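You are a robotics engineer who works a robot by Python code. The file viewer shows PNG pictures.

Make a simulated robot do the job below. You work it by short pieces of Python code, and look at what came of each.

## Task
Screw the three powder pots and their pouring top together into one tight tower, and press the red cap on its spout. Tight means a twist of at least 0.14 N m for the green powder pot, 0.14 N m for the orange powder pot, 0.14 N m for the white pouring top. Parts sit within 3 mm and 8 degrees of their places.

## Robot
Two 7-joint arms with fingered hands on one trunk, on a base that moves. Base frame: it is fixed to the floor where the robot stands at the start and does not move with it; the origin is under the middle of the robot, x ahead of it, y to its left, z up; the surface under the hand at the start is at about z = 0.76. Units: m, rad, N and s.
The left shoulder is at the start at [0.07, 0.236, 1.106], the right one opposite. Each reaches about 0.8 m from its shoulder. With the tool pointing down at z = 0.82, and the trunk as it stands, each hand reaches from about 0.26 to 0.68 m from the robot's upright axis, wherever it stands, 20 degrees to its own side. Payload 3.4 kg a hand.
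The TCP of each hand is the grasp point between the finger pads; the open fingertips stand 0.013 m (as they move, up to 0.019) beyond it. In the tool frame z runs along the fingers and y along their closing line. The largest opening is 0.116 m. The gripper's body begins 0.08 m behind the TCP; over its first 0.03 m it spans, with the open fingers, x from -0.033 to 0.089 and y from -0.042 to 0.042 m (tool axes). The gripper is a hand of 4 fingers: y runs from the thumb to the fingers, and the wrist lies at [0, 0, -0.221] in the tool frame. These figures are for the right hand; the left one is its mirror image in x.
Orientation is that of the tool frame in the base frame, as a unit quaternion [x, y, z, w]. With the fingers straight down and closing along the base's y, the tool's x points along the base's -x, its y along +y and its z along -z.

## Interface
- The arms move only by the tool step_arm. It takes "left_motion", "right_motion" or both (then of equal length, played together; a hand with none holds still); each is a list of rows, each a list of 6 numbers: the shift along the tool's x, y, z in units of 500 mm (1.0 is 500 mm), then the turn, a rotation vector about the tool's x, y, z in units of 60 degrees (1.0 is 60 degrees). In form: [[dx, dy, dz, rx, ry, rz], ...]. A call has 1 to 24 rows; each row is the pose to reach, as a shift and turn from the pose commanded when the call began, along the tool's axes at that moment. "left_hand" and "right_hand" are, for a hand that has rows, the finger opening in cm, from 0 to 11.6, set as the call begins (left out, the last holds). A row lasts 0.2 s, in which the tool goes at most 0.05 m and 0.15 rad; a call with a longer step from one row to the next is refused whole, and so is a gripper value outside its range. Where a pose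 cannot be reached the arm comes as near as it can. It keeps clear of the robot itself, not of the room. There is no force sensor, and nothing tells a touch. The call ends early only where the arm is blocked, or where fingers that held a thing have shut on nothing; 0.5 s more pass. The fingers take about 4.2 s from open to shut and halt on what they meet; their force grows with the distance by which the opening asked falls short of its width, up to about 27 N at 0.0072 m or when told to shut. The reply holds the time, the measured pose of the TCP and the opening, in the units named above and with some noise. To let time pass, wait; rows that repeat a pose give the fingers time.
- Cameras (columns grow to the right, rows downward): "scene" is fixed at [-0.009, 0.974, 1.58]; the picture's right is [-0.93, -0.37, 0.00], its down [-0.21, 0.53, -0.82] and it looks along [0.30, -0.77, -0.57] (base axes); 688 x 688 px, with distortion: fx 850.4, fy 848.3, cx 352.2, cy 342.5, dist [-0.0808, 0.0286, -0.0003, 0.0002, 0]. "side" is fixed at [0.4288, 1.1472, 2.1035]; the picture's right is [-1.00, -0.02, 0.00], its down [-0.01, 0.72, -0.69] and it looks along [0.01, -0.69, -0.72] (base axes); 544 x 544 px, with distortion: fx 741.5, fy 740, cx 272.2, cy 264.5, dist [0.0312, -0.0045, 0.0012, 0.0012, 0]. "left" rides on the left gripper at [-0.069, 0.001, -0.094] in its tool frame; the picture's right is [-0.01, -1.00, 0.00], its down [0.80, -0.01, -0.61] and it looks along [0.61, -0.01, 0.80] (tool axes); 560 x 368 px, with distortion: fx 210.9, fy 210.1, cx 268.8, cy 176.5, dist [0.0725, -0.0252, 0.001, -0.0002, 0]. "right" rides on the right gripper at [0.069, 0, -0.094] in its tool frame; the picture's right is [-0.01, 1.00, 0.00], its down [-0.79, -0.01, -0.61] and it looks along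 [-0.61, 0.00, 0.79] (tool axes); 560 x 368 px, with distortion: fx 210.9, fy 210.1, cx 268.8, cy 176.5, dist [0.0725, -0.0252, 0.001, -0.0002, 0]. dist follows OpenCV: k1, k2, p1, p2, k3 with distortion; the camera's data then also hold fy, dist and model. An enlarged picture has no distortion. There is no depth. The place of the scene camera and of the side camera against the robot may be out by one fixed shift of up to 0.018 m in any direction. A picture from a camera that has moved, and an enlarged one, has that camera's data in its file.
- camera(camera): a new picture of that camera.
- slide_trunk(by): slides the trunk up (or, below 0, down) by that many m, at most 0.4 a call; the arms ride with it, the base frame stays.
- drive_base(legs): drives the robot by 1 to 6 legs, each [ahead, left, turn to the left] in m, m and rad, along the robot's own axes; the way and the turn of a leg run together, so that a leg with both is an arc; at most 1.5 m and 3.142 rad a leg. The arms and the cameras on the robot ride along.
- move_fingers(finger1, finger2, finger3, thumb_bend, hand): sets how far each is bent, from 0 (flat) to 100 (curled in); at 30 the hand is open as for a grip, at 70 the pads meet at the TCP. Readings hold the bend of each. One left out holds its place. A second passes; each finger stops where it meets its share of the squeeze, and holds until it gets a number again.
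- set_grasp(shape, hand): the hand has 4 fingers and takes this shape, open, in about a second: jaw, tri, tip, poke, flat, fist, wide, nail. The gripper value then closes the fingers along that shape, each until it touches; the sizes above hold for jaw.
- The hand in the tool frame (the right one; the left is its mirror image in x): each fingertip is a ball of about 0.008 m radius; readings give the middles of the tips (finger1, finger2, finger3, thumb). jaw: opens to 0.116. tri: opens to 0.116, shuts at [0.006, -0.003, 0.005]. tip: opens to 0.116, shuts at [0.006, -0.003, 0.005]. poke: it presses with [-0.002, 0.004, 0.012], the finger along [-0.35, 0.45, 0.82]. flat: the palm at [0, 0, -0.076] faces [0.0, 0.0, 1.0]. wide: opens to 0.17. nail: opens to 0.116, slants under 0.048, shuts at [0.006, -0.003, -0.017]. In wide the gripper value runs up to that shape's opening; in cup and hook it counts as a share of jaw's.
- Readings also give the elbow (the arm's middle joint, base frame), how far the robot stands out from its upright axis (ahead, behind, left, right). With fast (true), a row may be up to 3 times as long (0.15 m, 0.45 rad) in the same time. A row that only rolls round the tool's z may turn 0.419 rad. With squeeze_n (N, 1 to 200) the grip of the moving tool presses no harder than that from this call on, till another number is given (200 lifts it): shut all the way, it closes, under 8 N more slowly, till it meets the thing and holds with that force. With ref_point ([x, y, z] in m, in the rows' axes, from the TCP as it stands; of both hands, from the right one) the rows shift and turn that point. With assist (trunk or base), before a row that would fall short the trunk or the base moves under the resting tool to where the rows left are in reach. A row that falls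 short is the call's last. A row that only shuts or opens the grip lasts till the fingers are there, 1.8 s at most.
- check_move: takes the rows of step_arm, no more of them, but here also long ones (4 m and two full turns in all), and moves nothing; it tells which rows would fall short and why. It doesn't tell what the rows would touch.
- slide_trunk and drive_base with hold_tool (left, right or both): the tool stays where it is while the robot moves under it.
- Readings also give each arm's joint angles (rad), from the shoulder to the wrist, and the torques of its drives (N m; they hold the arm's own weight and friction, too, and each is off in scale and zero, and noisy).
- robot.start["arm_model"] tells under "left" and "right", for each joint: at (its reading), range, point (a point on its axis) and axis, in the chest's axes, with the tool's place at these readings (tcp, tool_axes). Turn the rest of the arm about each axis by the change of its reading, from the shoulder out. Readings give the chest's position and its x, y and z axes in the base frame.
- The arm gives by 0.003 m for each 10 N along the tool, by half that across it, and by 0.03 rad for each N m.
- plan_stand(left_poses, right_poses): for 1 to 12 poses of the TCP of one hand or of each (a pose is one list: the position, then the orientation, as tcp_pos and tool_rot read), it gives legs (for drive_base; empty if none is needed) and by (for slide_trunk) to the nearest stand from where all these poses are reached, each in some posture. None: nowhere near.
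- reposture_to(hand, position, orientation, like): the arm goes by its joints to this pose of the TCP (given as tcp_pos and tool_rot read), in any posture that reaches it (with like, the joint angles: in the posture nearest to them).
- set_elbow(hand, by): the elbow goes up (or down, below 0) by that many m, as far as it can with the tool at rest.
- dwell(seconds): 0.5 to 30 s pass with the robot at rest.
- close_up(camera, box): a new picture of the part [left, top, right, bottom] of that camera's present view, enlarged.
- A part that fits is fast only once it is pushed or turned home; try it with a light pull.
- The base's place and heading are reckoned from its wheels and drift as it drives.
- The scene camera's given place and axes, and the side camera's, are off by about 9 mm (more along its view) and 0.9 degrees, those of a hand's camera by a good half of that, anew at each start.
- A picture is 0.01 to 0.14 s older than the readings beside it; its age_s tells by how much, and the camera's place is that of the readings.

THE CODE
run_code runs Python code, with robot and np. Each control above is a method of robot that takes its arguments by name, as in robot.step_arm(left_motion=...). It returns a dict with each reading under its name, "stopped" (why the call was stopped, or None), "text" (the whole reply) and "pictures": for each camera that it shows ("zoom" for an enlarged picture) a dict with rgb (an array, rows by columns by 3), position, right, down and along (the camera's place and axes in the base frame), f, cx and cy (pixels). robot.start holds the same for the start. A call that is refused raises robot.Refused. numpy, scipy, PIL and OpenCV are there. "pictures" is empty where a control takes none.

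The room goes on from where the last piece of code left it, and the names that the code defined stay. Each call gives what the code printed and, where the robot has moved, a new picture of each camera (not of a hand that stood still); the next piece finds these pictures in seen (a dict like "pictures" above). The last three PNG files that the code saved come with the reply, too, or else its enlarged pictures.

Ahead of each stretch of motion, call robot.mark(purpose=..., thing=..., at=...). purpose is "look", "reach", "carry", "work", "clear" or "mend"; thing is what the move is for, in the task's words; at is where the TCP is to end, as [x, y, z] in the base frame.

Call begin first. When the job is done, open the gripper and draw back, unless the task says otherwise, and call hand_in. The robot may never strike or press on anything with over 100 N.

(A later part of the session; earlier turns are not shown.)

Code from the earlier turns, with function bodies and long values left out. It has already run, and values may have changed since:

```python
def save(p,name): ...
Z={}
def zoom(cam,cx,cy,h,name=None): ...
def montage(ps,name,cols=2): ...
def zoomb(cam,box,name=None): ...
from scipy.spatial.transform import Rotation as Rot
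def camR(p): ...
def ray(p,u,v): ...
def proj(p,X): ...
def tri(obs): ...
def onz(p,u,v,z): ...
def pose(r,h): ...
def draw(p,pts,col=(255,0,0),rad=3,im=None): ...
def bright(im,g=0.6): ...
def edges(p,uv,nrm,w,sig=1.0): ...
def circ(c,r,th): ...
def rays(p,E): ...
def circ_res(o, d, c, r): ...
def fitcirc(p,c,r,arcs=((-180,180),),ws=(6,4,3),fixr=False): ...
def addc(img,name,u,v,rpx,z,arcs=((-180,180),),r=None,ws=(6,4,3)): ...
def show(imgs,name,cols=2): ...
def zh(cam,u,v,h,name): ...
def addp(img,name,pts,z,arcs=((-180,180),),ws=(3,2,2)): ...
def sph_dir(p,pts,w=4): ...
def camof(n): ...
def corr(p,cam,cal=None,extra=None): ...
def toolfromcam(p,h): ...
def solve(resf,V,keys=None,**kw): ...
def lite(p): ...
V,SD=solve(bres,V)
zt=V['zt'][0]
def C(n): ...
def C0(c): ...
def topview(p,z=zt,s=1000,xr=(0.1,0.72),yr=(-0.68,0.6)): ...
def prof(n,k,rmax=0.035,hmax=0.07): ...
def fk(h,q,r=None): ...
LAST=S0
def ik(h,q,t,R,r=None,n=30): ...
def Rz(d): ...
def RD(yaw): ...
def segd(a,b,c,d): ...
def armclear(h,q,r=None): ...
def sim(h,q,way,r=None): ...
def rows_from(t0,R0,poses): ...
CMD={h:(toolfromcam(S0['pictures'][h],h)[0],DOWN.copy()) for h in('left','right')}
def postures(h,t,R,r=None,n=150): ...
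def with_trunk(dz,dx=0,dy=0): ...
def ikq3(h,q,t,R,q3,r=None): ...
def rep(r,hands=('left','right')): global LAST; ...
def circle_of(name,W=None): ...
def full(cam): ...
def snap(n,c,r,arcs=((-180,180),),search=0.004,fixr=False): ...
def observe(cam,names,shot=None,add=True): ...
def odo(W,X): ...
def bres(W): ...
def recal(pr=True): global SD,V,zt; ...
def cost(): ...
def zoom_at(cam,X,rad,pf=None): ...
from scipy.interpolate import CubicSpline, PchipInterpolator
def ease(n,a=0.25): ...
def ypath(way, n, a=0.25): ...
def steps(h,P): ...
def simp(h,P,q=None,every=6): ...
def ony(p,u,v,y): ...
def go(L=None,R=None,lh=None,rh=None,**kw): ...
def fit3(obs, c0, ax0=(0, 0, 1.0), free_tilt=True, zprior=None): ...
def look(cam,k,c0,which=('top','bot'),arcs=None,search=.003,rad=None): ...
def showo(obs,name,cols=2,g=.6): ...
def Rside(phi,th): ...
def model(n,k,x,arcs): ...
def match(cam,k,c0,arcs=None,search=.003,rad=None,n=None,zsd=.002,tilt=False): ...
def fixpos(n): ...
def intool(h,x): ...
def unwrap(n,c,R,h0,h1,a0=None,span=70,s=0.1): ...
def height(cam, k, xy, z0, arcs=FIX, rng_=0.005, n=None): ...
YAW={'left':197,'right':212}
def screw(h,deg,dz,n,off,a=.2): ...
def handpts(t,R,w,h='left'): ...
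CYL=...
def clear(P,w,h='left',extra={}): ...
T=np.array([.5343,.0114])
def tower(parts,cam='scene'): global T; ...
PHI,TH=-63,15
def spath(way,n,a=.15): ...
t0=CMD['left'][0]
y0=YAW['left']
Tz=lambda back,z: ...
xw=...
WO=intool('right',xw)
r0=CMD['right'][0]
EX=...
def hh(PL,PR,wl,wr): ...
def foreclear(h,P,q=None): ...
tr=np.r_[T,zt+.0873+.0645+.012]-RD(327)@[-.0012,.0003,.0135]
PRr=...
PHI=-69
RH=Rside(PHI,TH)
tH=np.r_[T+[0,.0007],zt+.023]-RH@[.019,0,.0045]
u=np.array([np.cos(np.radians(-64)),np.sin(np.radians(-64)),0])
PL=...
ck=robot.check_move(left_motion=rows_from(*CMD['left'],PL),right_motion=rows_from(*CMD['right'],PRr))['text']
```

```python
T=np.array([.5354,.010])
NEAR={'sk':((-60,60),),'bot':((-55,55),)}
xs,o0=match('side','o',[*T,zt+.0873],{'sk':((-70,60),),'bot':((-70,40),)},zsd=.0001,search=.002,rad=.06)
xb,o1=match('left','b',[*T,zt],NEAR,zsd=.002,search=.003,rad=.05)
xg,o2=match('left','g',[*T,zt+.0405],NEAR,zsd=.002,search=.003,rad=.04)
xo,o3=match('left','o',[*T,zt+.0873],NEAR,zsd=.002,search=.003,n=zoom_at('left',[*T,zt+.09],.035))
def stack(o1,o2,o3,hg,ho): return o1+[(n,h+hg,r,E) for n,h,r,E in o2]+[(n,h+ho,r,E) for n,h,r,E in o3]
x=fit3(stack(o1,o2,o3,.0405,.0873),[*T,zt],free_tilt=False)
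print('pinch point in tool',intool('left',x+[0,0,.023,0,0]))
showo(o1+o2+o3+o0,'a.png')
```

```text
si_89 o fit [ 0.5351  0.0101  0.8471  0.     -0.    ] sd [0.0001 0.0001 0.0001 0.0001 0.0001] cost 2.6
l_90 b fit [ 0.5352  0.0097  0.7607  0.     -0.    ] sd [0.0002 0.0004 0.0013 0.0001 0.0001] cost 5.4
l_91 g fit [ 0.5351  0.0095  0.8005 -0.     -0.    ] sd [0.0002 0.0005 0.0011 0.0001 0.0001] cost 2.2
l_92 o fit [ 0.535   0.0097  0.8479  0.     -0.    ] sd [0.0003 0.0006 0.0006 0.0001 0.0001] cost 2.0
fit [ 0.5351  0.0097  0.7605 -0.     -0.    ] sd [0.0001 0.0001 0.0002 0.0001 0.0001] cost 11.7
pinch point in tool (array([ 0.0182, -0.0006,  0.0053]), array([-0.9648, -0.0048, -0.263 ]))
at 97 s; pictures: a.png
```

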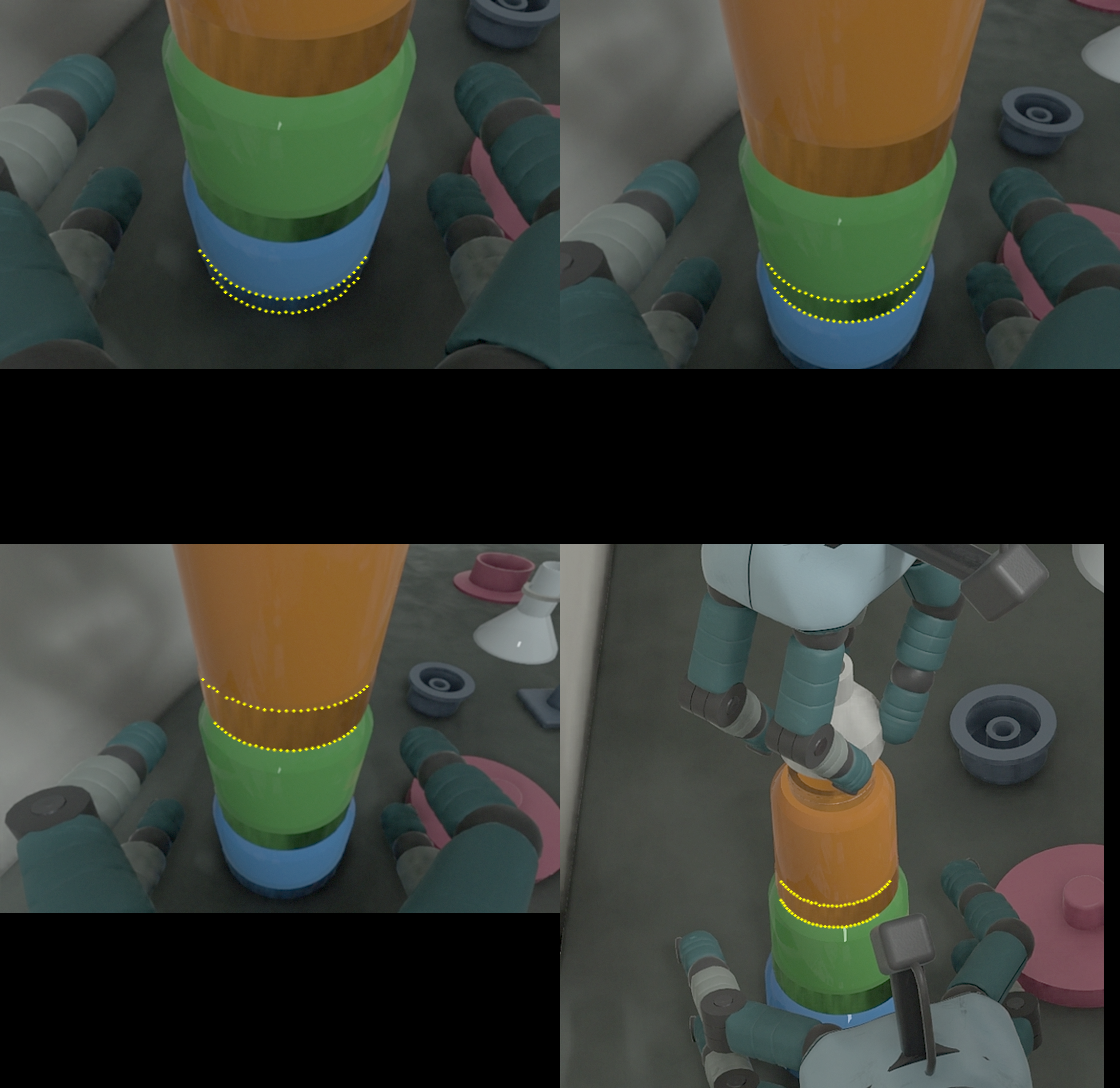

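```python
robot.mark(purpose='reach',thing='blue powder pot',at=[*map(float,CMD['left'][0])])
r=robot.move_fingers(finger2=60,finger3=60,hand='left');rep(r);print(r['left_fingertips'],r['left_bend'])
def ltower():
    xb,o1=match('left','b',[*T,zt+.0007],NEAR,zsd=.0002,search=.003,rad=.04)
    xg,o2=match('left','g',[*xb[:2],zt+.0412],NEAR,zsd=.0002,search=.002,n=zoom_at('left',[*T,zt+.04],.035))
    xo,o3=match('left','o',[*xg[:2],zt+.088],NEAR,zsd=.0002,search=.002,n=zoom_at('left',[*T,zt+.085],.03))
    x=fit3(stack(o1,o2,o3,.0405,.0873),[*T,zt])
    return x,[unwrap(o_[0][0],x_[:3],V[k+'_bot'][0],0,.013,a0=111) for k,o_,x_ in(('b',o1,xb),('g',o2,xg),('o',o3,xo))]
x,UL0=ltower()
xs,o0=match('side','o',[*T,zt+.0873],{'sk':((-70,60),),'bot':((-70,40),),'top':((-80,0),)},zsd=.0001,search=.002,rad=.06)
WA={'top':((-180,180),),'in':((-180,180),),'sk':((-18,18),(75,105),(-105,-75)),'bot':((-18,18),)}
t,R=CMD['right'];xw,o2=match('right','w',t+R@[-.0012,.0003,.0135],WA,zsd=.002,tilt=True,search=.0015);WO=intool('right',xw);print(WO)
xr,o3=match('right','o',xs[:3],{'sk':((-50,50),),'bot':((-50,50),)},zsd=.0003,search=.002,n=zoom_at('right',[*T,zt+.1],.04))
xw2,o4=match('scene','w',xw[:3],{'top':((-180,180),),'in':((-180,180),)},zsd=.0001,search=.003,rad=.04)
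showo(o2+o3+o0+o4,'a.png');montage(UL0,'b.png',1)
```

```text
t 98.4 stopped None chest [0.085, 0.001, 1.2778] base [0.0823, 0.0018, 0.002]
left [0.5351 0.0105 0.8037] z [ 0.346 -0.9   -0.264] x [-0.101  0.244 -0.964] w 0.0907 q [0.81, 0.525, -1.88, 1.143, -2.487, -0.613, -1.285] tau [9.4, 1.53, 4.07, 1.32, 0.29, -0.81, 0.04] elbow [0.3241, 0.349, 1.0976]
right [0.5333 0.0106 0.9371] z [-0.001 -0.004 -1.   ] x [-0.838  0.546 -0.001] w 0.0181 q [1.536, 0.18, -1.894, 1.466, -1.574, 1.241, -2.841] tau [14.18, -0.41, 5.01, -0.2, -0.02, -0.11, 0.05] elbow [0.4238, -0.2582, 1.2593]
[[-0.0189, 0.0531, 0.0034], [0.0191, 0.0347, 0.0048], [0.0189, -0.0364, 0.0055], [-0.0187, -0.0528, 0.0042]] [39.0, 51.0, 51.0, 40.0]
l_93 b fit [ 0.5353  0.0106  0.7605  0.     -0.    ] sd [0.0001 0.0001 0.0002 0.0001 0.0001] cost 4.1
l_94 g fit [ 0.5351  0.0108  0.801  -0.     -0.    ] sd [0.0001 0.0001 0.0002 0.0001 0.0001] cost 1.1
l_95 o fit [ 0.535   0.0109  0.8478 -0.     -0.    ] sd [0.0002 0.0002 0.0002 0.0001 0.0001] cost 1.0
fit [ 0.5353  0.0106  0.7608 -0.0044 -0.0041] sd [0.0001 0.0001 0.0006 0.0039 0.0024] cost 6.4
si_96 o fit [ 0.5349  0.0103  0.8471 -0.     -0.    ] sd [0.0001 0.0001 0.0001 0.0001 0.0001] cost 3.9
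r_97 w fit [0.5351 0.0102 0.9238 0.0027 0.0071] sd [0.0002 0.0001 0.0003 0.0054 0.0059] cost 4.4
(array([-0.0009,  0.0003,  0.0134]), array([-0.0083, -0.0002, -1.    ]))
r_98 o fit [0.5355 0.0101 0.8471 0.     0.    ] sd [0.0001 0.0001 0.0003 0.0001 0.0001] cost 0.7
sc_99 w fit [0.5348 0.0094 0.9238 0.     0.    ] sd [0.0002 0.0002 0.0001 0.0001 0.0001] cost 2.1
at 98 s; pictures: scene, left, side, a.png, b.png
```

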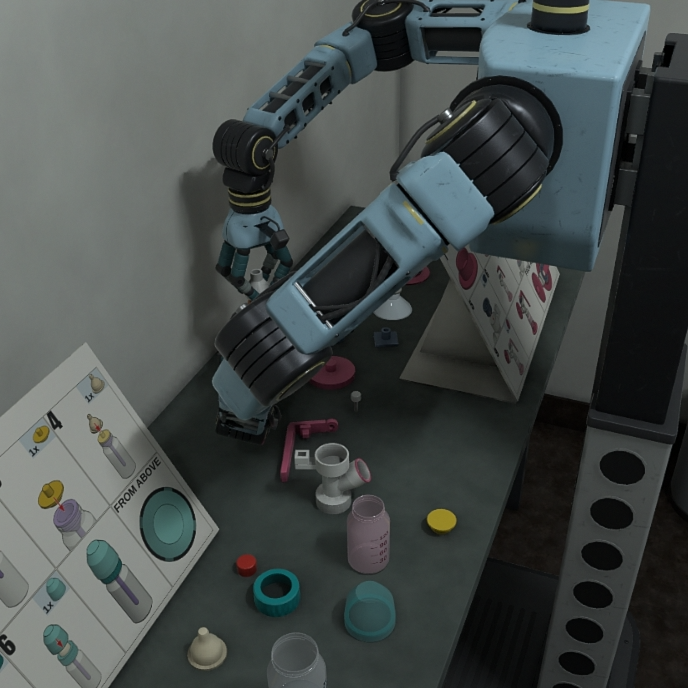

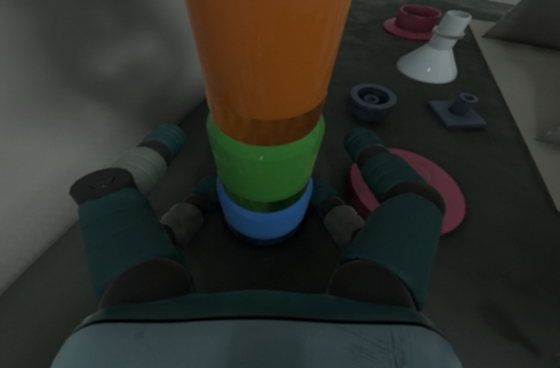

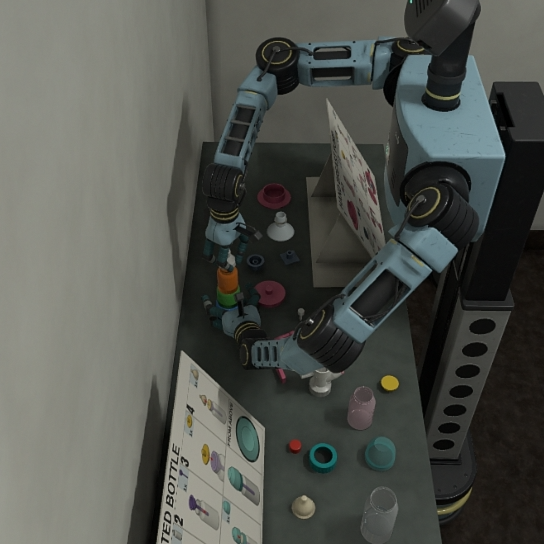

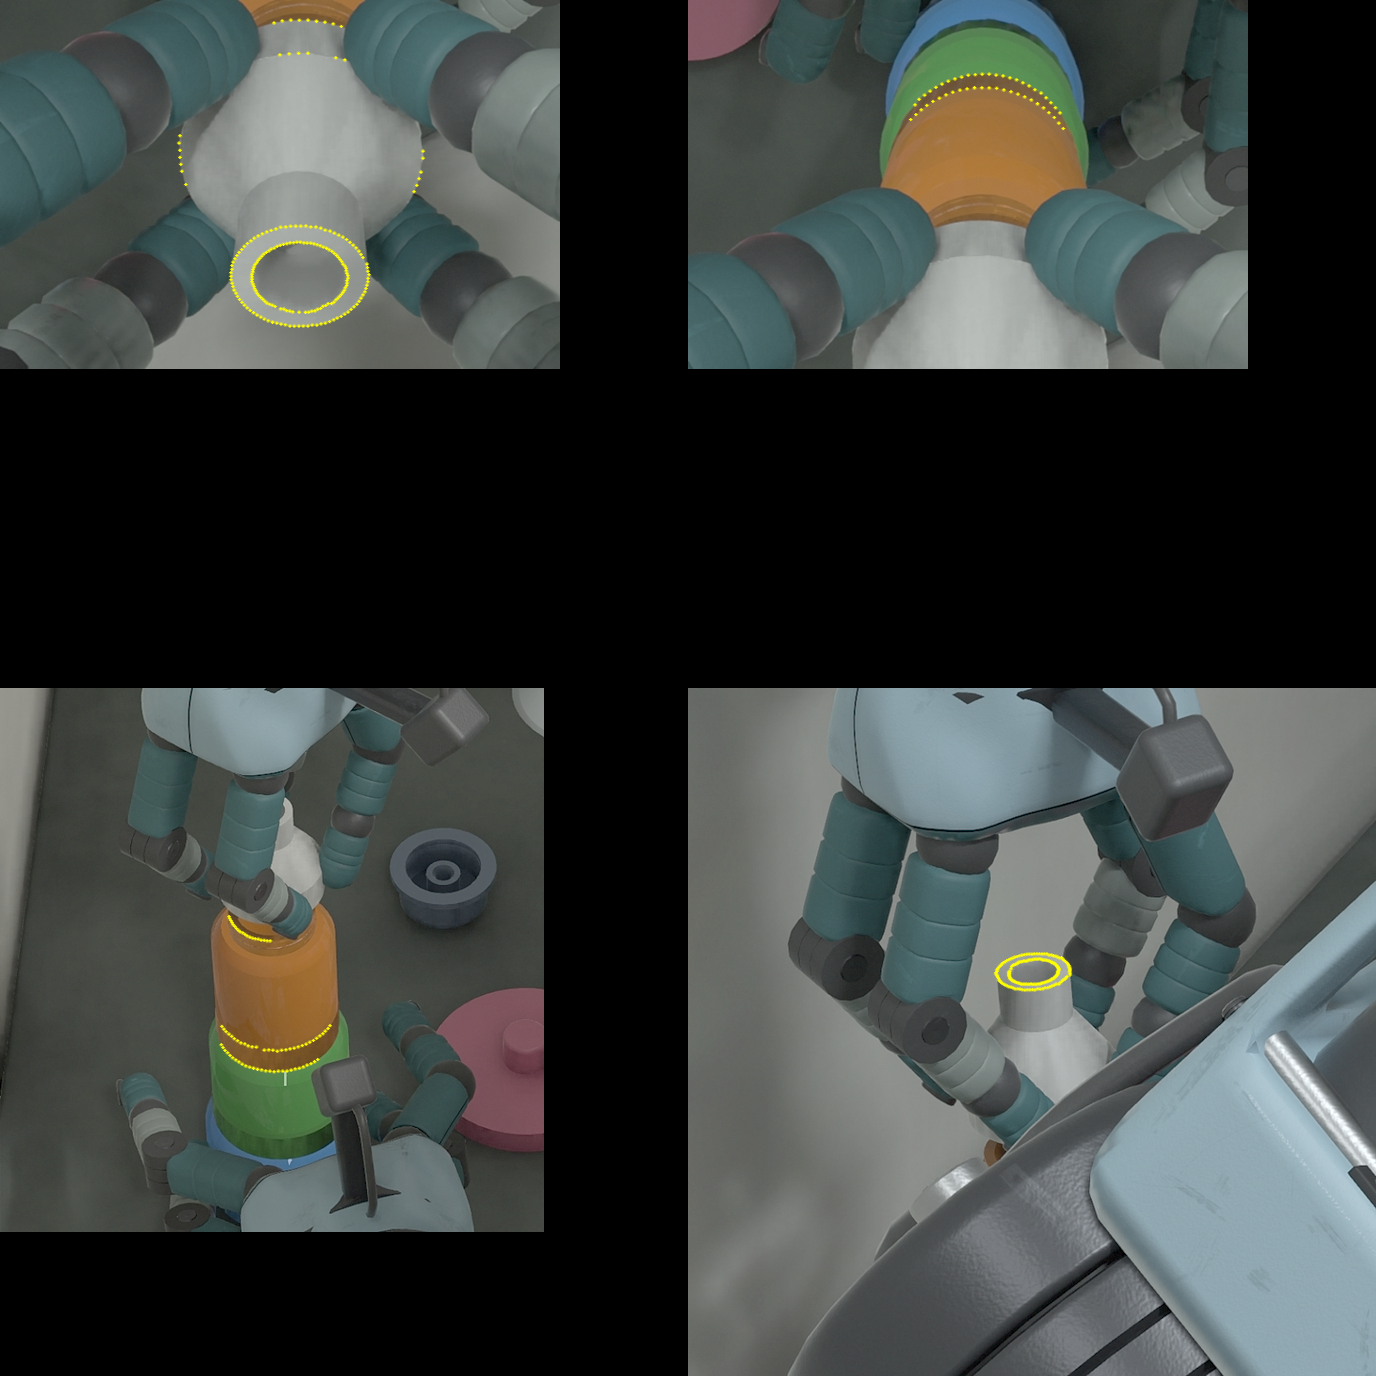

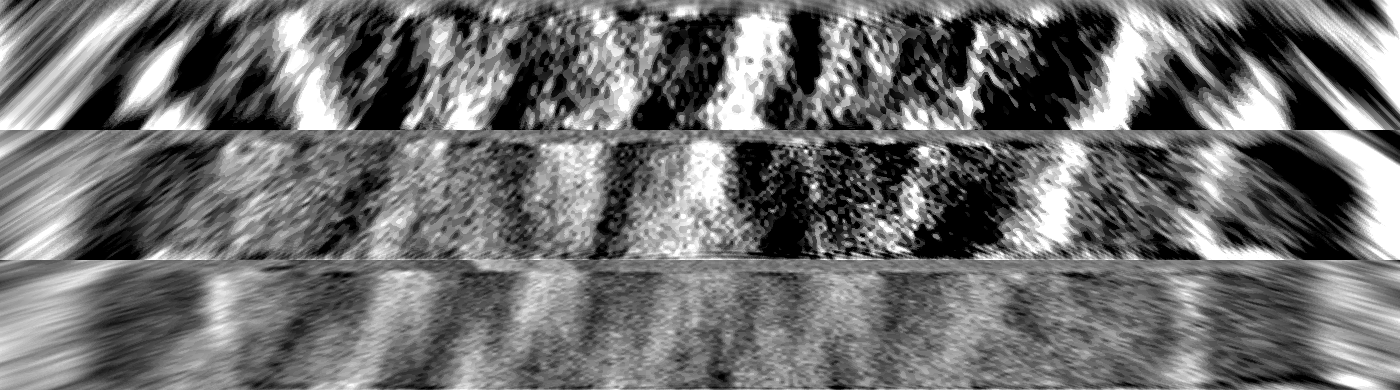

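```python
T=np.array([.535,.0103]);t0=CMD['right'][0];t1=t0+[.0003,.0003,0]
PRr=ypath([(0,*t0,327),(.45,t1[0],t1[1],t0[2]-.009,327),(1,t1[0],t1[1],t0[2]-.0174,327)],7,.3)
robot.mark(purpose='carry',thing='white pouring top',at=[*map(float,PRr[-1][0])])
r=go(None,PRr)
def state_w(z0,zin=.0134):
    t,R=CMD['right'];xw,o2=match('right','w',t+R@[-.001,.0003,zin],WA,zsd=.002,tilt=True,search=.002);print(intool('right',xw))
    xs,o0=match('side','o',[*T,zt+.0873],{'sk':((-70,60),),'bot':((-70,40),)},zsd=.0001,search=.002,rad=.06)
    z,n=height('scene','w',xs[:2],zt+z0,{'top':((-180,180),),'in':((-180,180),)},.004)
    montage([bright(Z[n]['rgb']),bright(Z[o0[0][0]]['rgb']),bright(Z[o2[0][0]]['rgb'])],'a.png',3)
    return xw,o2
xw,o2=state_w(.149)
```

```text
t 100.5 stopped None chest [0.0845, 0.0011, 1.2778] base [0.0823, 0.0018, 0.002]
right [0.5341 0.0105 0.921 ] z [ 0.001 -0.004 -1.   ] x [-0.84   0.543 -0.003] w 0.0182 q [1.506, 0.168, -1.909, 1.438, -1.593, 1.216, -2.848] tau [11.97, -0.21, 3.82, -0.27, -0.02, -0.08, 0.0] elbow [0.4241, -0.2525, 1.2499]
   err mm [-0.4 -0.2  1.3] rot [-0.004 -0.001  0.002] tips [[0.0189, 0.014, 0.0034], [-0.019, 0.0168, 0.0035], [-0.0192, -0.0162, 0.0041], [0.0196, -0.0139, 0.0037]] [66.0, 64.0, 65.0, 65.0]
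r_100 w fit [ 0.5357  0.0102  0.9075 -0.002   0.0008] sd [0.0003 0.0002 0.0003 0.007  0.0084] cost 3.5
(array([-0.0013,  0.0002,  0.0122]), array([ 0.0005,  0.0018, -1.    ]))
si_101 o fit [ 0.5349  0.0103  0.8471  0.     -0.    ] sd [0.0001 0.0001 0.0001 0.0001 0.0001] cost 2.5
scene w bottom over table mm 149.6
at 100 s; pictures: scene, right, side
```

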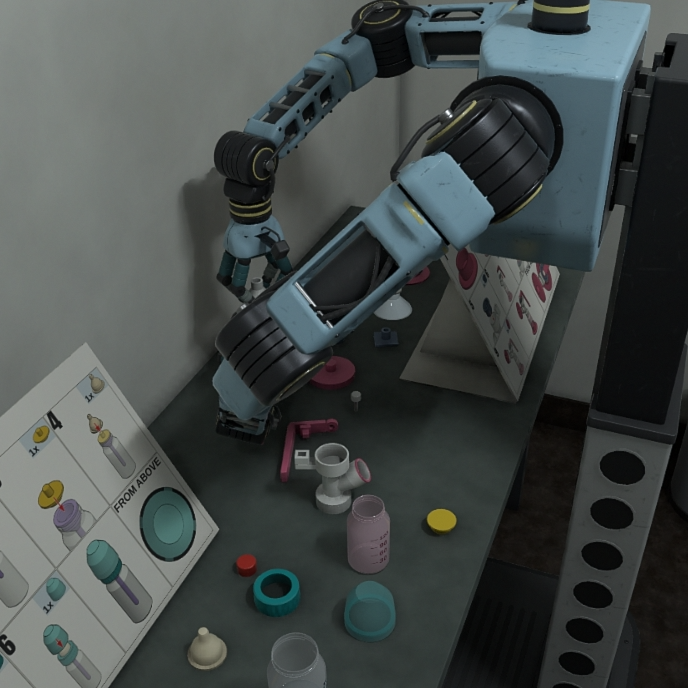

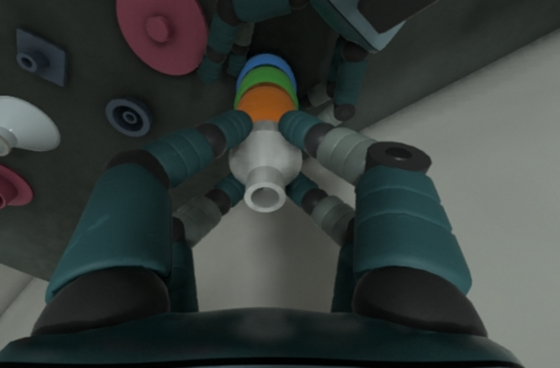

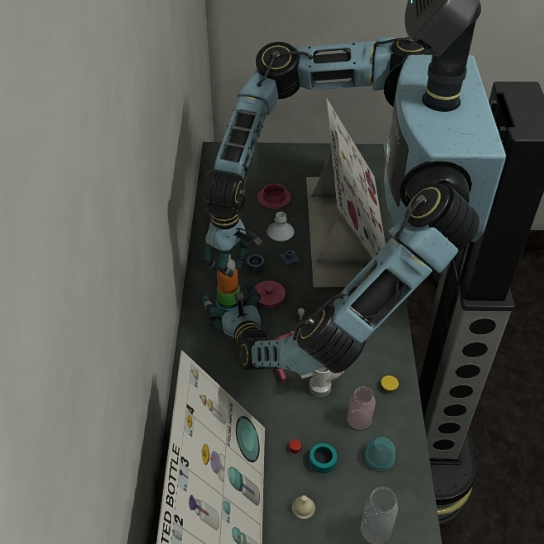

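```python
OW=[-.0012,.0002]
PRr=screw('right',344,.0024,21,OW,.17);print(steps('right',PRr),hh([CMD['left']]*21,PRr,.09,.02).min(),clear(PRr,.02,'right')['wall'])
ck=robot.check_move(right_motion=rows_from(*CMD['right'],PRr))['text'];print(ck[:200])
if 'every row' in ck:
    robot.mark(purpose='work',thing='white pouring top',at=[*map(float,PRr[-1][0])])
    r=go(None,PRr);YAW['right']-=344;print(r['left_joint torques'],r['left_fingertips'])
    xw,o2=state_w(.147,.012);x,UL1=ltower();montage([UL0[1],UL1[1],UL0[2],UL1[2]],'b.png',1)
```

```text
(np.float64(0.0004), 0.331) 0.015 0.015
every row is in reach
right fingertips at the last pose, as now bent (base frame): [[0.52, 0.029, 0.913], [0.558, 0.021, 0.914], [0.548, -0.01, 0.913], [0.512, 0.003, 0.913]]
t 105.8 stopped None chest [0.0834, 0.0021, 1.2754] base [0.0823, 0.0018, 0.001]
right [0.5333 0.0106 0.9179] z [-0.004  0.001 -1.   ] x [-0.957  0.289  0.004] w 0.0186 q [0.993, 0.178, -1.274, 1.431, -2.157, 1.644, 3.009] tau [12.79, -1.44, 3.81, 2.64, -0.24, -0.11, 0.11] elbow [0.3843, -0.2545, 1.1325]
   err mm [-1.1  0.2  0.6] rot [0.001 0.004 0.004] tips [[0.0189, 0.014, 0.0034], [-0.019, 0.0168, 0.0035], [-0.0192, -0.0162, 0.0041], [0.0196, -0.0139, 0.0037]] [66.0, 64.0, 65.0, 65.0]
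[9.55, 2.21, 3.68, 1.14, 0.27, -0.78, 0.03] [[-0.0189, 0.0531, 0.0034], [0.0191, 0.0347, 0.0048], [0.0195, -0.0347, 0.0053], [-0.0187, -0.0528, 0.0042]]
r_103 w fit [0.5354 0.0104 0.9057 0.001  0.0038] sd [0.0002 0.0001 0.0003 0.005  0.0064] cost 4.4
(array([-0.001 ,  0.0003,  0.0116]), array([ 0.0019,  0.0037, -1.    ]))
si_104 o fit [ 0.5352  0.0106  0.8471  0.     -0.    ] sd [0.0001 0.0001 0.0001 0.0001 0.0001] cost 1.6
scene w bottom over table mm 147.0
l_106 b fit [0.5353 0.0105 0.7605 0.     0.    ] sd [0.0001 0.0001 0.0002 0.0001 0.0001] cost 3.4
l_107 g fit [ 0.5352  0.0107  0.801  -0.     -0.    ] sd [0.0001 0.0001 0.0002 0.0001 0.0001] cost 0.6
l_108 o fit [ 0.535   0.0112  0.8478 -0.     -0.    ] sd [0.0002 0.0002 0.0002 0.0001 0.0001] cost 1.9
fit [ 0.5354  0.0103  0.7598 -0.0021 -0.0015] sd [0.0001 0.0001 0.0006 0.0039 0.0024] cost 5.9
at 106 s; pictures: scene, right, side, b.png
```

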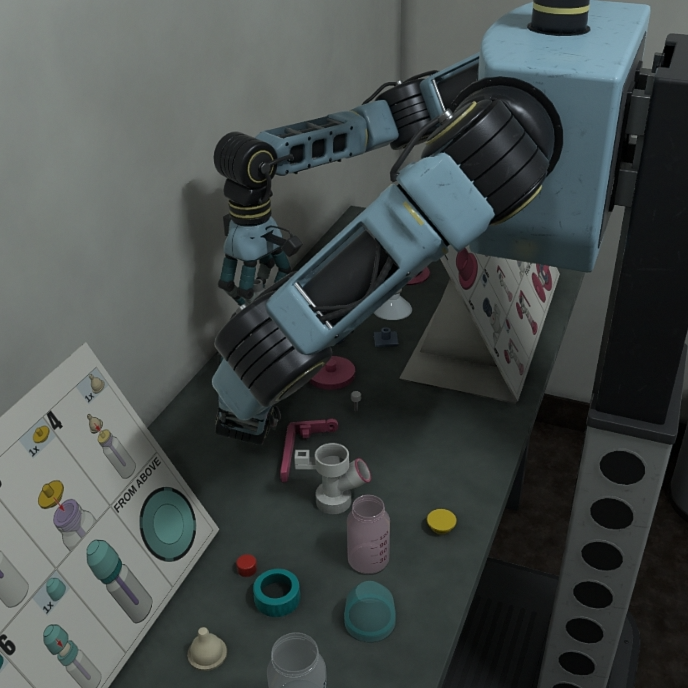

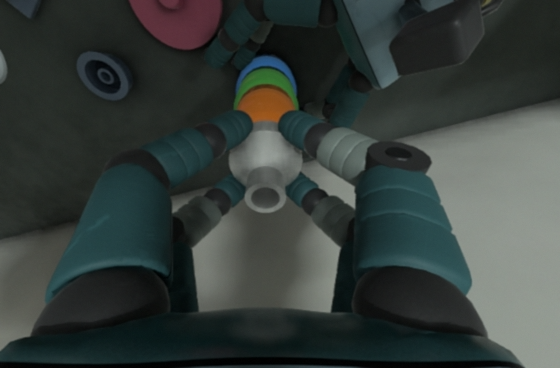

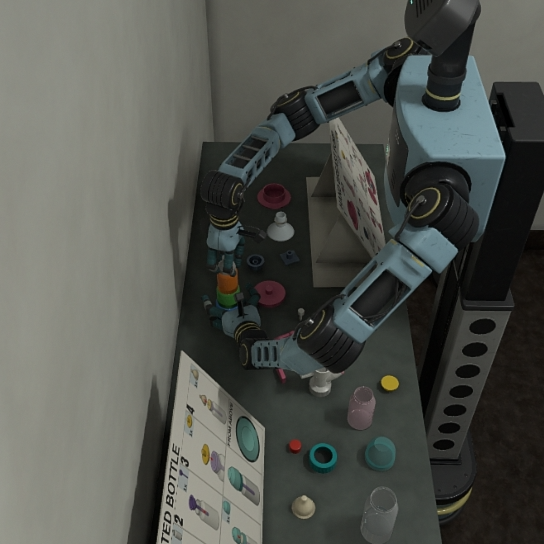

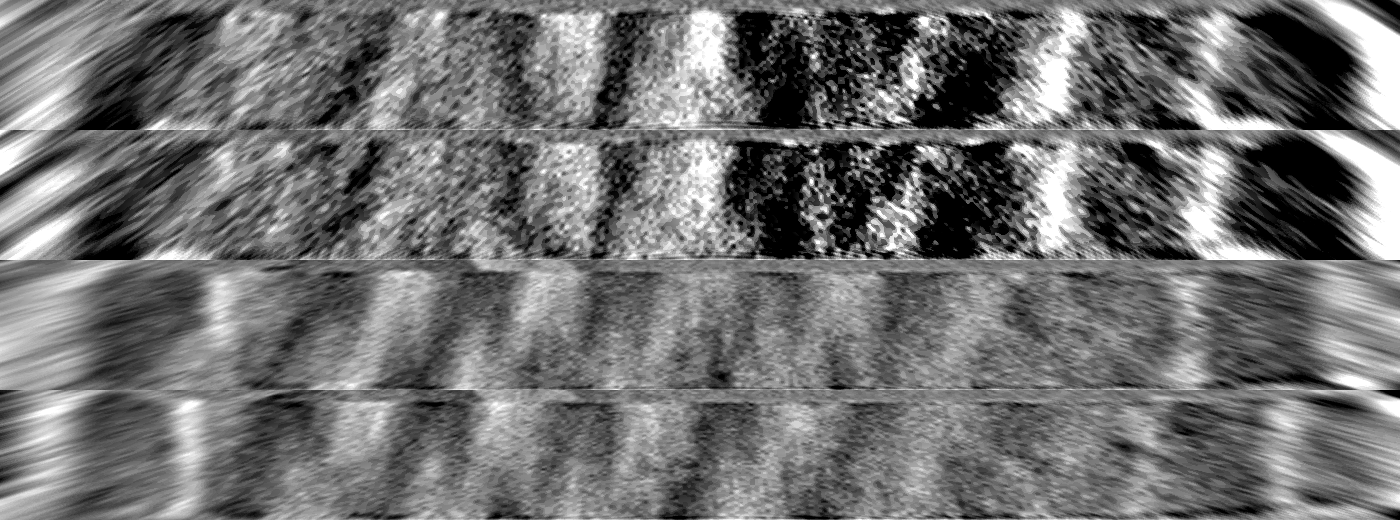

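```python
def rewind(h,deg,up,opening,off,n):
    t,R=CMD[h];P=[(t,R),(t+[0,0,up*.4],R),(t+[0,0,up],R)]+[(a+[0,0,up],B) for a,B in screw(h,-deg,0,n,off,.17)]
    ck=robot.check_move(**{h+'_motion':rows_from(*CMD[h],P)})['text'];assert 'every row' in ck,ck
    return go(None,P,None,opening)
OW=[-.0009,.0003]
r=rewind('right',348,.003,3.8,OW,19)
r=go(None,[CMD['right']]*5,None,0)
xw,o2=state_w(.147,.013)
if r['right_gripper_width']<.024 and r['right_gripper_width']>.012:
    PRr=screw('right',343,.0037,21,OW,.17)
    ck=robot.check_move(right_motion=rows_from(*CMD['right'],PRr))['text'];assert 'every row' in ck,ck
    r=go(None,PRr);YAW['right']+=348-343;print(r['left_joint torques'],r['left_fingertips'])
    xw,o2=state_w(.145,.0125);x,UL2=ltower();montage([UL1[1],UL2[1],UL1[2],UL2[2]],'b.png',1)
```

```text
t 111.3 stopped None chest [0.0837, 0.0021, 1.2754] base [0.0823, 0.0018, 0.002]
right [0.5357 0.011  0.9197] z [ 0.  0. -1.] x [-0.875  0.484  0.   ] w 0.0395 q [1.388, 0.201, -1.761, 1.44, -1.726, 1.325, -2.932] tau [14.31, -1.44, 5.0, 0.49, 0.05, -0.07, 0.02] elbow [0.4181, -0.2632, 1.2234]
   err mm [ 1.3  0.4 -0.6] rot [0.    0.    0.001] tips [[0.0193, 0.0265, 0.0038], [-0.0188, 0.0272, 0.0046], [-0.0188, -0.0279, 0.004], [0.0192, -0.0269, 0.0037]] [57.0, 57.0, 57.0, 56.0]
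t 114.0 stopped None chest [0.0838, 0.0021, 1.2754] base [0.0823, 0.0018, 0.002]
right [0.5357 0.011  0.9193] z [ 0.002 -0.001 -1.   ] x [-0.874  0.486 -0.002] w 0.0205 q [1.388, 0.201, -1.761, 1.438, -1.728, 1.325, -2.93] tau [14.27, -1.13, 5.41, 0.67, 0.02, -0.06, 0.02] elbow [0.4181, -0.2632, 1.2234]
   err mm [ 1.3  0.4 -1. ] rot [-0.001 -0.002 -0.001] tips [[0.0193, 0.0155, 0.0042], [-0.0182, 0.0159, 0.0032], [-0.0193, -0.017, 0.0041], [0.0187, -0.0166, 0.0035]] [65.0, 65.0, 64.0, 63.0]
r_109 w fit [0.5342 0.0102 0.9068 0.0079 0.0005] sd [0.0002 0.0001 0.0003 0.0058 0.0059] cost 3.8
(array([ 0.0001, -0.0005,  0.0135]), array([-0.0067, -0.0053, -1.    ]))
si_110 o fit [ 0.5346  0.0102  0.8471  0.     -0.    ] sd [0.0001 0.0001 0.0001 0.0001 0.0001] cost 4.5
scene w bottom over table mm 147.4
t 118.7 stopped None chest [0.0833, 0.0021, 1.2751] base [0.0823, 0.0018, 0.002]
right [0.5335 0.0102 0.9161] z [-0.002 -0.002 -1.   ] x [-0.978  0.207  0.002] w 0.0205 q [1.018, 0.188, -1.311, 1.435, -2.128, 1.621, 2.939] tau [11.78, -2.38, 3.75, 2.6, 0.12, 0.12, 0.11] elbow [0.3878, -0.2591, 1.1362]
   err mm [-0.9 -0.1 -0.5] rot [-0.002  0.002  0.001] tips [[0.0194, 0.0146, 0.003], [-0.0191, 0.0148, 0.0039], [-0.0191, -0.0162, 0.0035], [0.0189, -0.0153, 0.003]] [66.0, 65.0, 65.0, 63.0]
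[9.41, 2.19, 3.85, 0.35, 0.41, -0.68, 0.04] [[-0.0189, 0.0531, 0.0034], [0.0191, 0.0347, 0.0048], [0.0185, -0.0358, 0.005], [-0.0187, -0.0528, 0.0042]]
r_112 w fit [0.5343 0.0099 0.9036 0.0069 0.0025] sd [0.0002 0.0001 0.0003 0.0049 0.0063] cost 4.0
(array([-0.    , -0.0005,  0.0131]), array([-0.0019, -0.0049, -1.    ]))
si_113 o fit [ 0.5343  0.0101  0.8471  0.     -0.    ] sd [0.0001 0.0001 0.0001 0.0001 0.0001] cost 4.9
scene w bottom over table mm 144.5
l_115 b fit [0.5353 0.0106 0.7605 0.     0.    ] sd [0.0001 0.0001 0.0002 0.0001 0.0001] cost 3.7
l_116 g fit [ 0.5348  0.0105  0.801   0.     -0.    ] sd [0.0001 0.0001 0.0002 0.0001 0.0001] cost 1.0
l_117 o fit [ 0.5343  0.0105  0.8478 -0.     -0.    ] sd [0.0002 0.0002 0.0002 0.0001 0.0001] cost 1.7
fit [ 0.5354  0.0105  0.7599  0.0053 -0.0087] sd [0.0001 0.0001 0.0006 0.0039 0.0024] cost 5.2
at 119 s; pictures: scene, right, side, b.png
```

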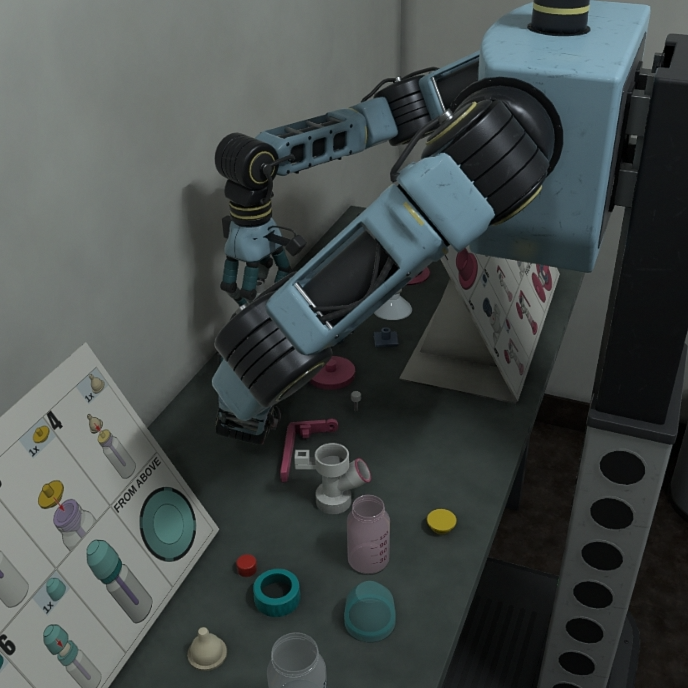

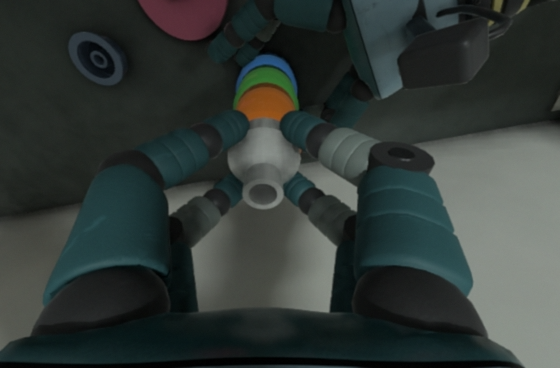

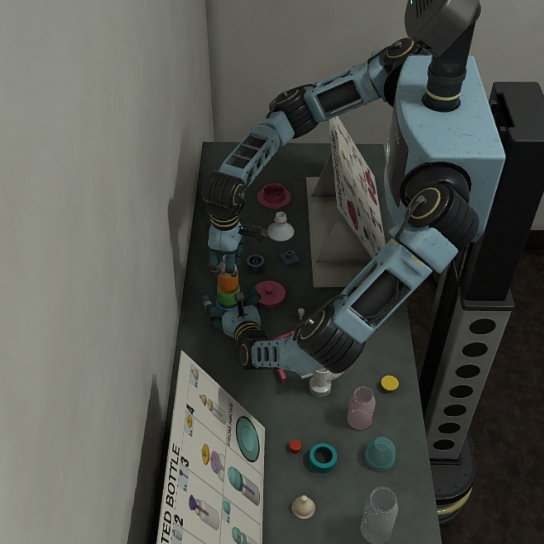

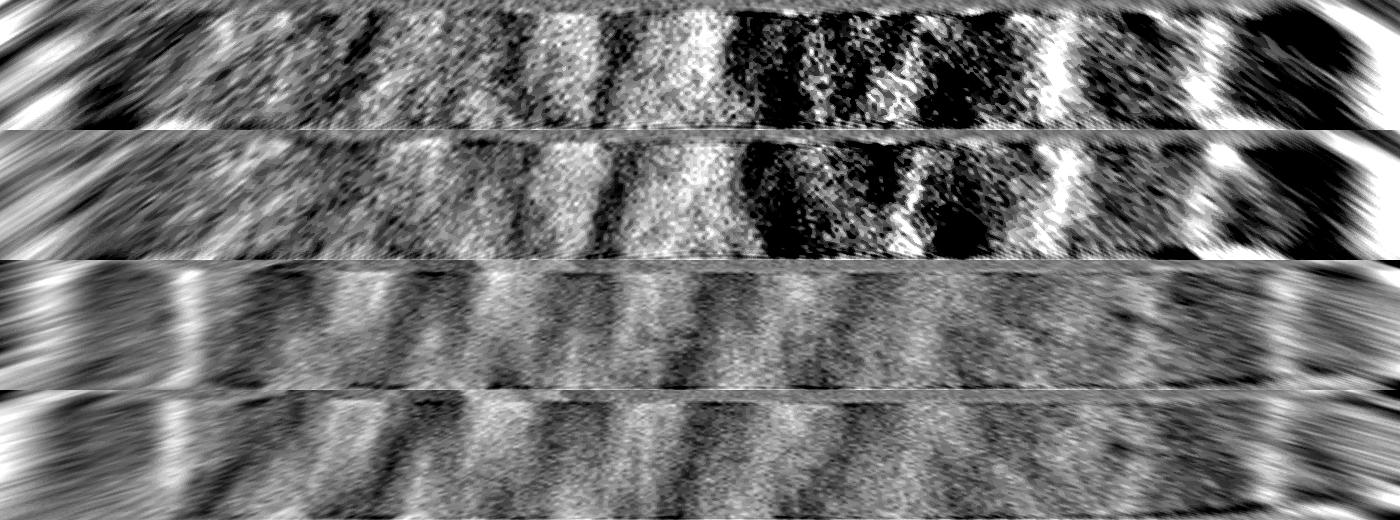

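```python
OW=[-.0001,-.0003]
t,R=CMD['right'];up=np.array([.001,.0002,.0008])
P=[(t,R),(t+up*.4,R),(t+up,R)]+[(a+up,B) for a,B in screw('right',-270,0,15,OW,.17)]
print(steps('right',P));r=go(None,P,None,3.8)
r=go(None,[CMD['right']]*5,None,0)
xw,o2=state_w(.1445,.013)
def wrib(xw,o2):
    return unwrap(o2[0][0],xw[:3],.0196,0,.013)
WR0=wrib(xw,o2)
PRr=screw('right',80,.002,7,OW,.25)
r=go(None,PRr);YAW['right']+=270-80;print(r['left_joint torques'],r['left_fingertips'])
xw,o2=state_w(.144,.0125);WR1=wrib(xw,o2);x,UL3=ltower();montage([UL2[0],UL3[0],UL2[1],UL3[1],UL2[2],UL3[2],WR0,WR1],'b.png',1)
```

```text
(np.float64(0.0008), 0.363)
t 123.5 stopped None chest [0.0837, 0.0021, 1.275] base [0.0823, 0.0018, 0.002]
right [0.5345 0.0105 0.9168] z [-0.004 -0.001 -1.   ] x [ 0.209  0.978 -0.002] w 0.0386 q [1.342, 0.204, -1.712, 1.428, -1.77, 1.358, -1.67] tau [14.33, -1.56, 5.23, 1.03, 0.06, -0.06, 0.04] elbow [0.4144, -0.2623, 1.2094]
   err mm [-1.3  0.3 -0.6] rot [-0.001  0.004 -0.002] tips [[0.019, 0.0265, 0.0042], [-0.0187, 0.0269, 0.0045], [-0.0194, -0.0268, 0.0052], [0.0174, -0.027, 0.0051]] [57.0, 57.0, 57.0, 57.0]
t 125.7 stopped None chest [0.0838, 0.0021, 1.275] base [0.0823, 0.0018, 0.002]
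right [0.5344 0.0107 0.9166] z [-0.004 -0.001 -1.   ] x [ 0.214  0.977 -0.002] w 0.0186 q [1.342, 0.204, -1.712, 1.428, -1.77, 1.358, -1.667] tau [14.61, -1.19, 5.65, 0.95, -0.03, -0.11, 0.05] elbow [0.4144, -0.2623, 1.2094]
   err mm [-1.4  0.5 -0.8] rot [-0.001  0.004 -0.006] tips [[0.0195, 0.017, 0.0034], [-0.0186, 0.0169, 0.0034], [-0.019, -0.0151, 0.0049], [0.0191, -0.0145, 0.0033]] [64.0, 64.0, 65.0, 65.0]
r_118 w fit [0.5368 0.0101 0.9043 0.0159 0.0046] sd [0.0001 0.0002 0.0003 0.0064 0.0049] cost 5.2
(array([0.0001, 0.0011, 0.0132]), array([-0.0155,  0.0052, -0.9999]))
si_119 o fit [0.5356 0.0103 0.8471 0.     0.    ] sd [0.0001 0.0001 0.0001 0.0001 0.0001] cost 4.5
scene w bottom over table mm 144.7
t 127.7 stopped None chest [0.0835, 0.0021, 1.275] base [0.0823, 0.0018, 0.002]
right [0.5363 0.0098 0.9159] z [ 0.     0.006 -1.   ] x [ 0.999 -0.034 -0.   ] w 0.019 q [1.278, 0.216, -1.637, 1.435, -1.841, 1.401, -0.284] tau [13.31, -0.53, 4.53, 1.21, -0.11, -0.03, 0.14] elbow [0.414, -0.2663, 1.1958]
   err mm [ 0.8 -0.1  0.5] rot [ 0.006 -0.     0.001] tips [[0.0195, 0.017, 0.0034], [-0.0186, 0.0169, 0.0034], [-0.019, -0.0151, 0.0049], [0.0195, -0.0141, 0.0036]] [64.0, 64.0, 66.0, 65.0]
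[9.16, 1.52, 3.49, 0.74, 0.31, -0.6, 0.12] [[-0.0189, 0.0531, 0.0034], [0.0191, 0.0347, 0.0048], [0.0197, -0.0352, 0.0046], [-0.0187, -0.0528, 0.0042]]
r_121 w fit [ 0.5355  0.0089  0.903   0.0133 -0.0115] sd [0.0002 0.0001 0.0003 0.0048 0.0065] cost 4.6
(array([-0.    ,  0.0011,  0.0125]), array([-0.0104,  0.0094, -0.9999]))
si_122 o fit [ 0.5349  0.0098  0.8471  0.     -0.    ] sd [0.0001 0.0001 0.0001 0.0001 0.0001] cost 3.7
scene w bottom over table mm 141.5
l_124 b fit [0.5353 0.0106 0.7606 0.     0.    ] sd [0.0001 0.0001 0.0002 0.0001 0.0001] cost 4.0
l_125 g fit [ 0.5351  0.0104  0.8011  0.     -0.    ] sd [0.0001 0.0001 0.0002 0.0001 0.0001] cost 1.1
l_126 o fit [ 0.5347  0.0102  0.8478  0.     -0.    ] sd [0.0002 0.0002 0.0002 0.0001 0.0001] cost 1.1
fit [ 0.5355  0.0106  0.76    0.0086 -0.0053] sd [0.0001 0.0001 0.0005 0.004  0.0024] cost 4.5
at 128 s; pictures: scene, right, side, b.png
```

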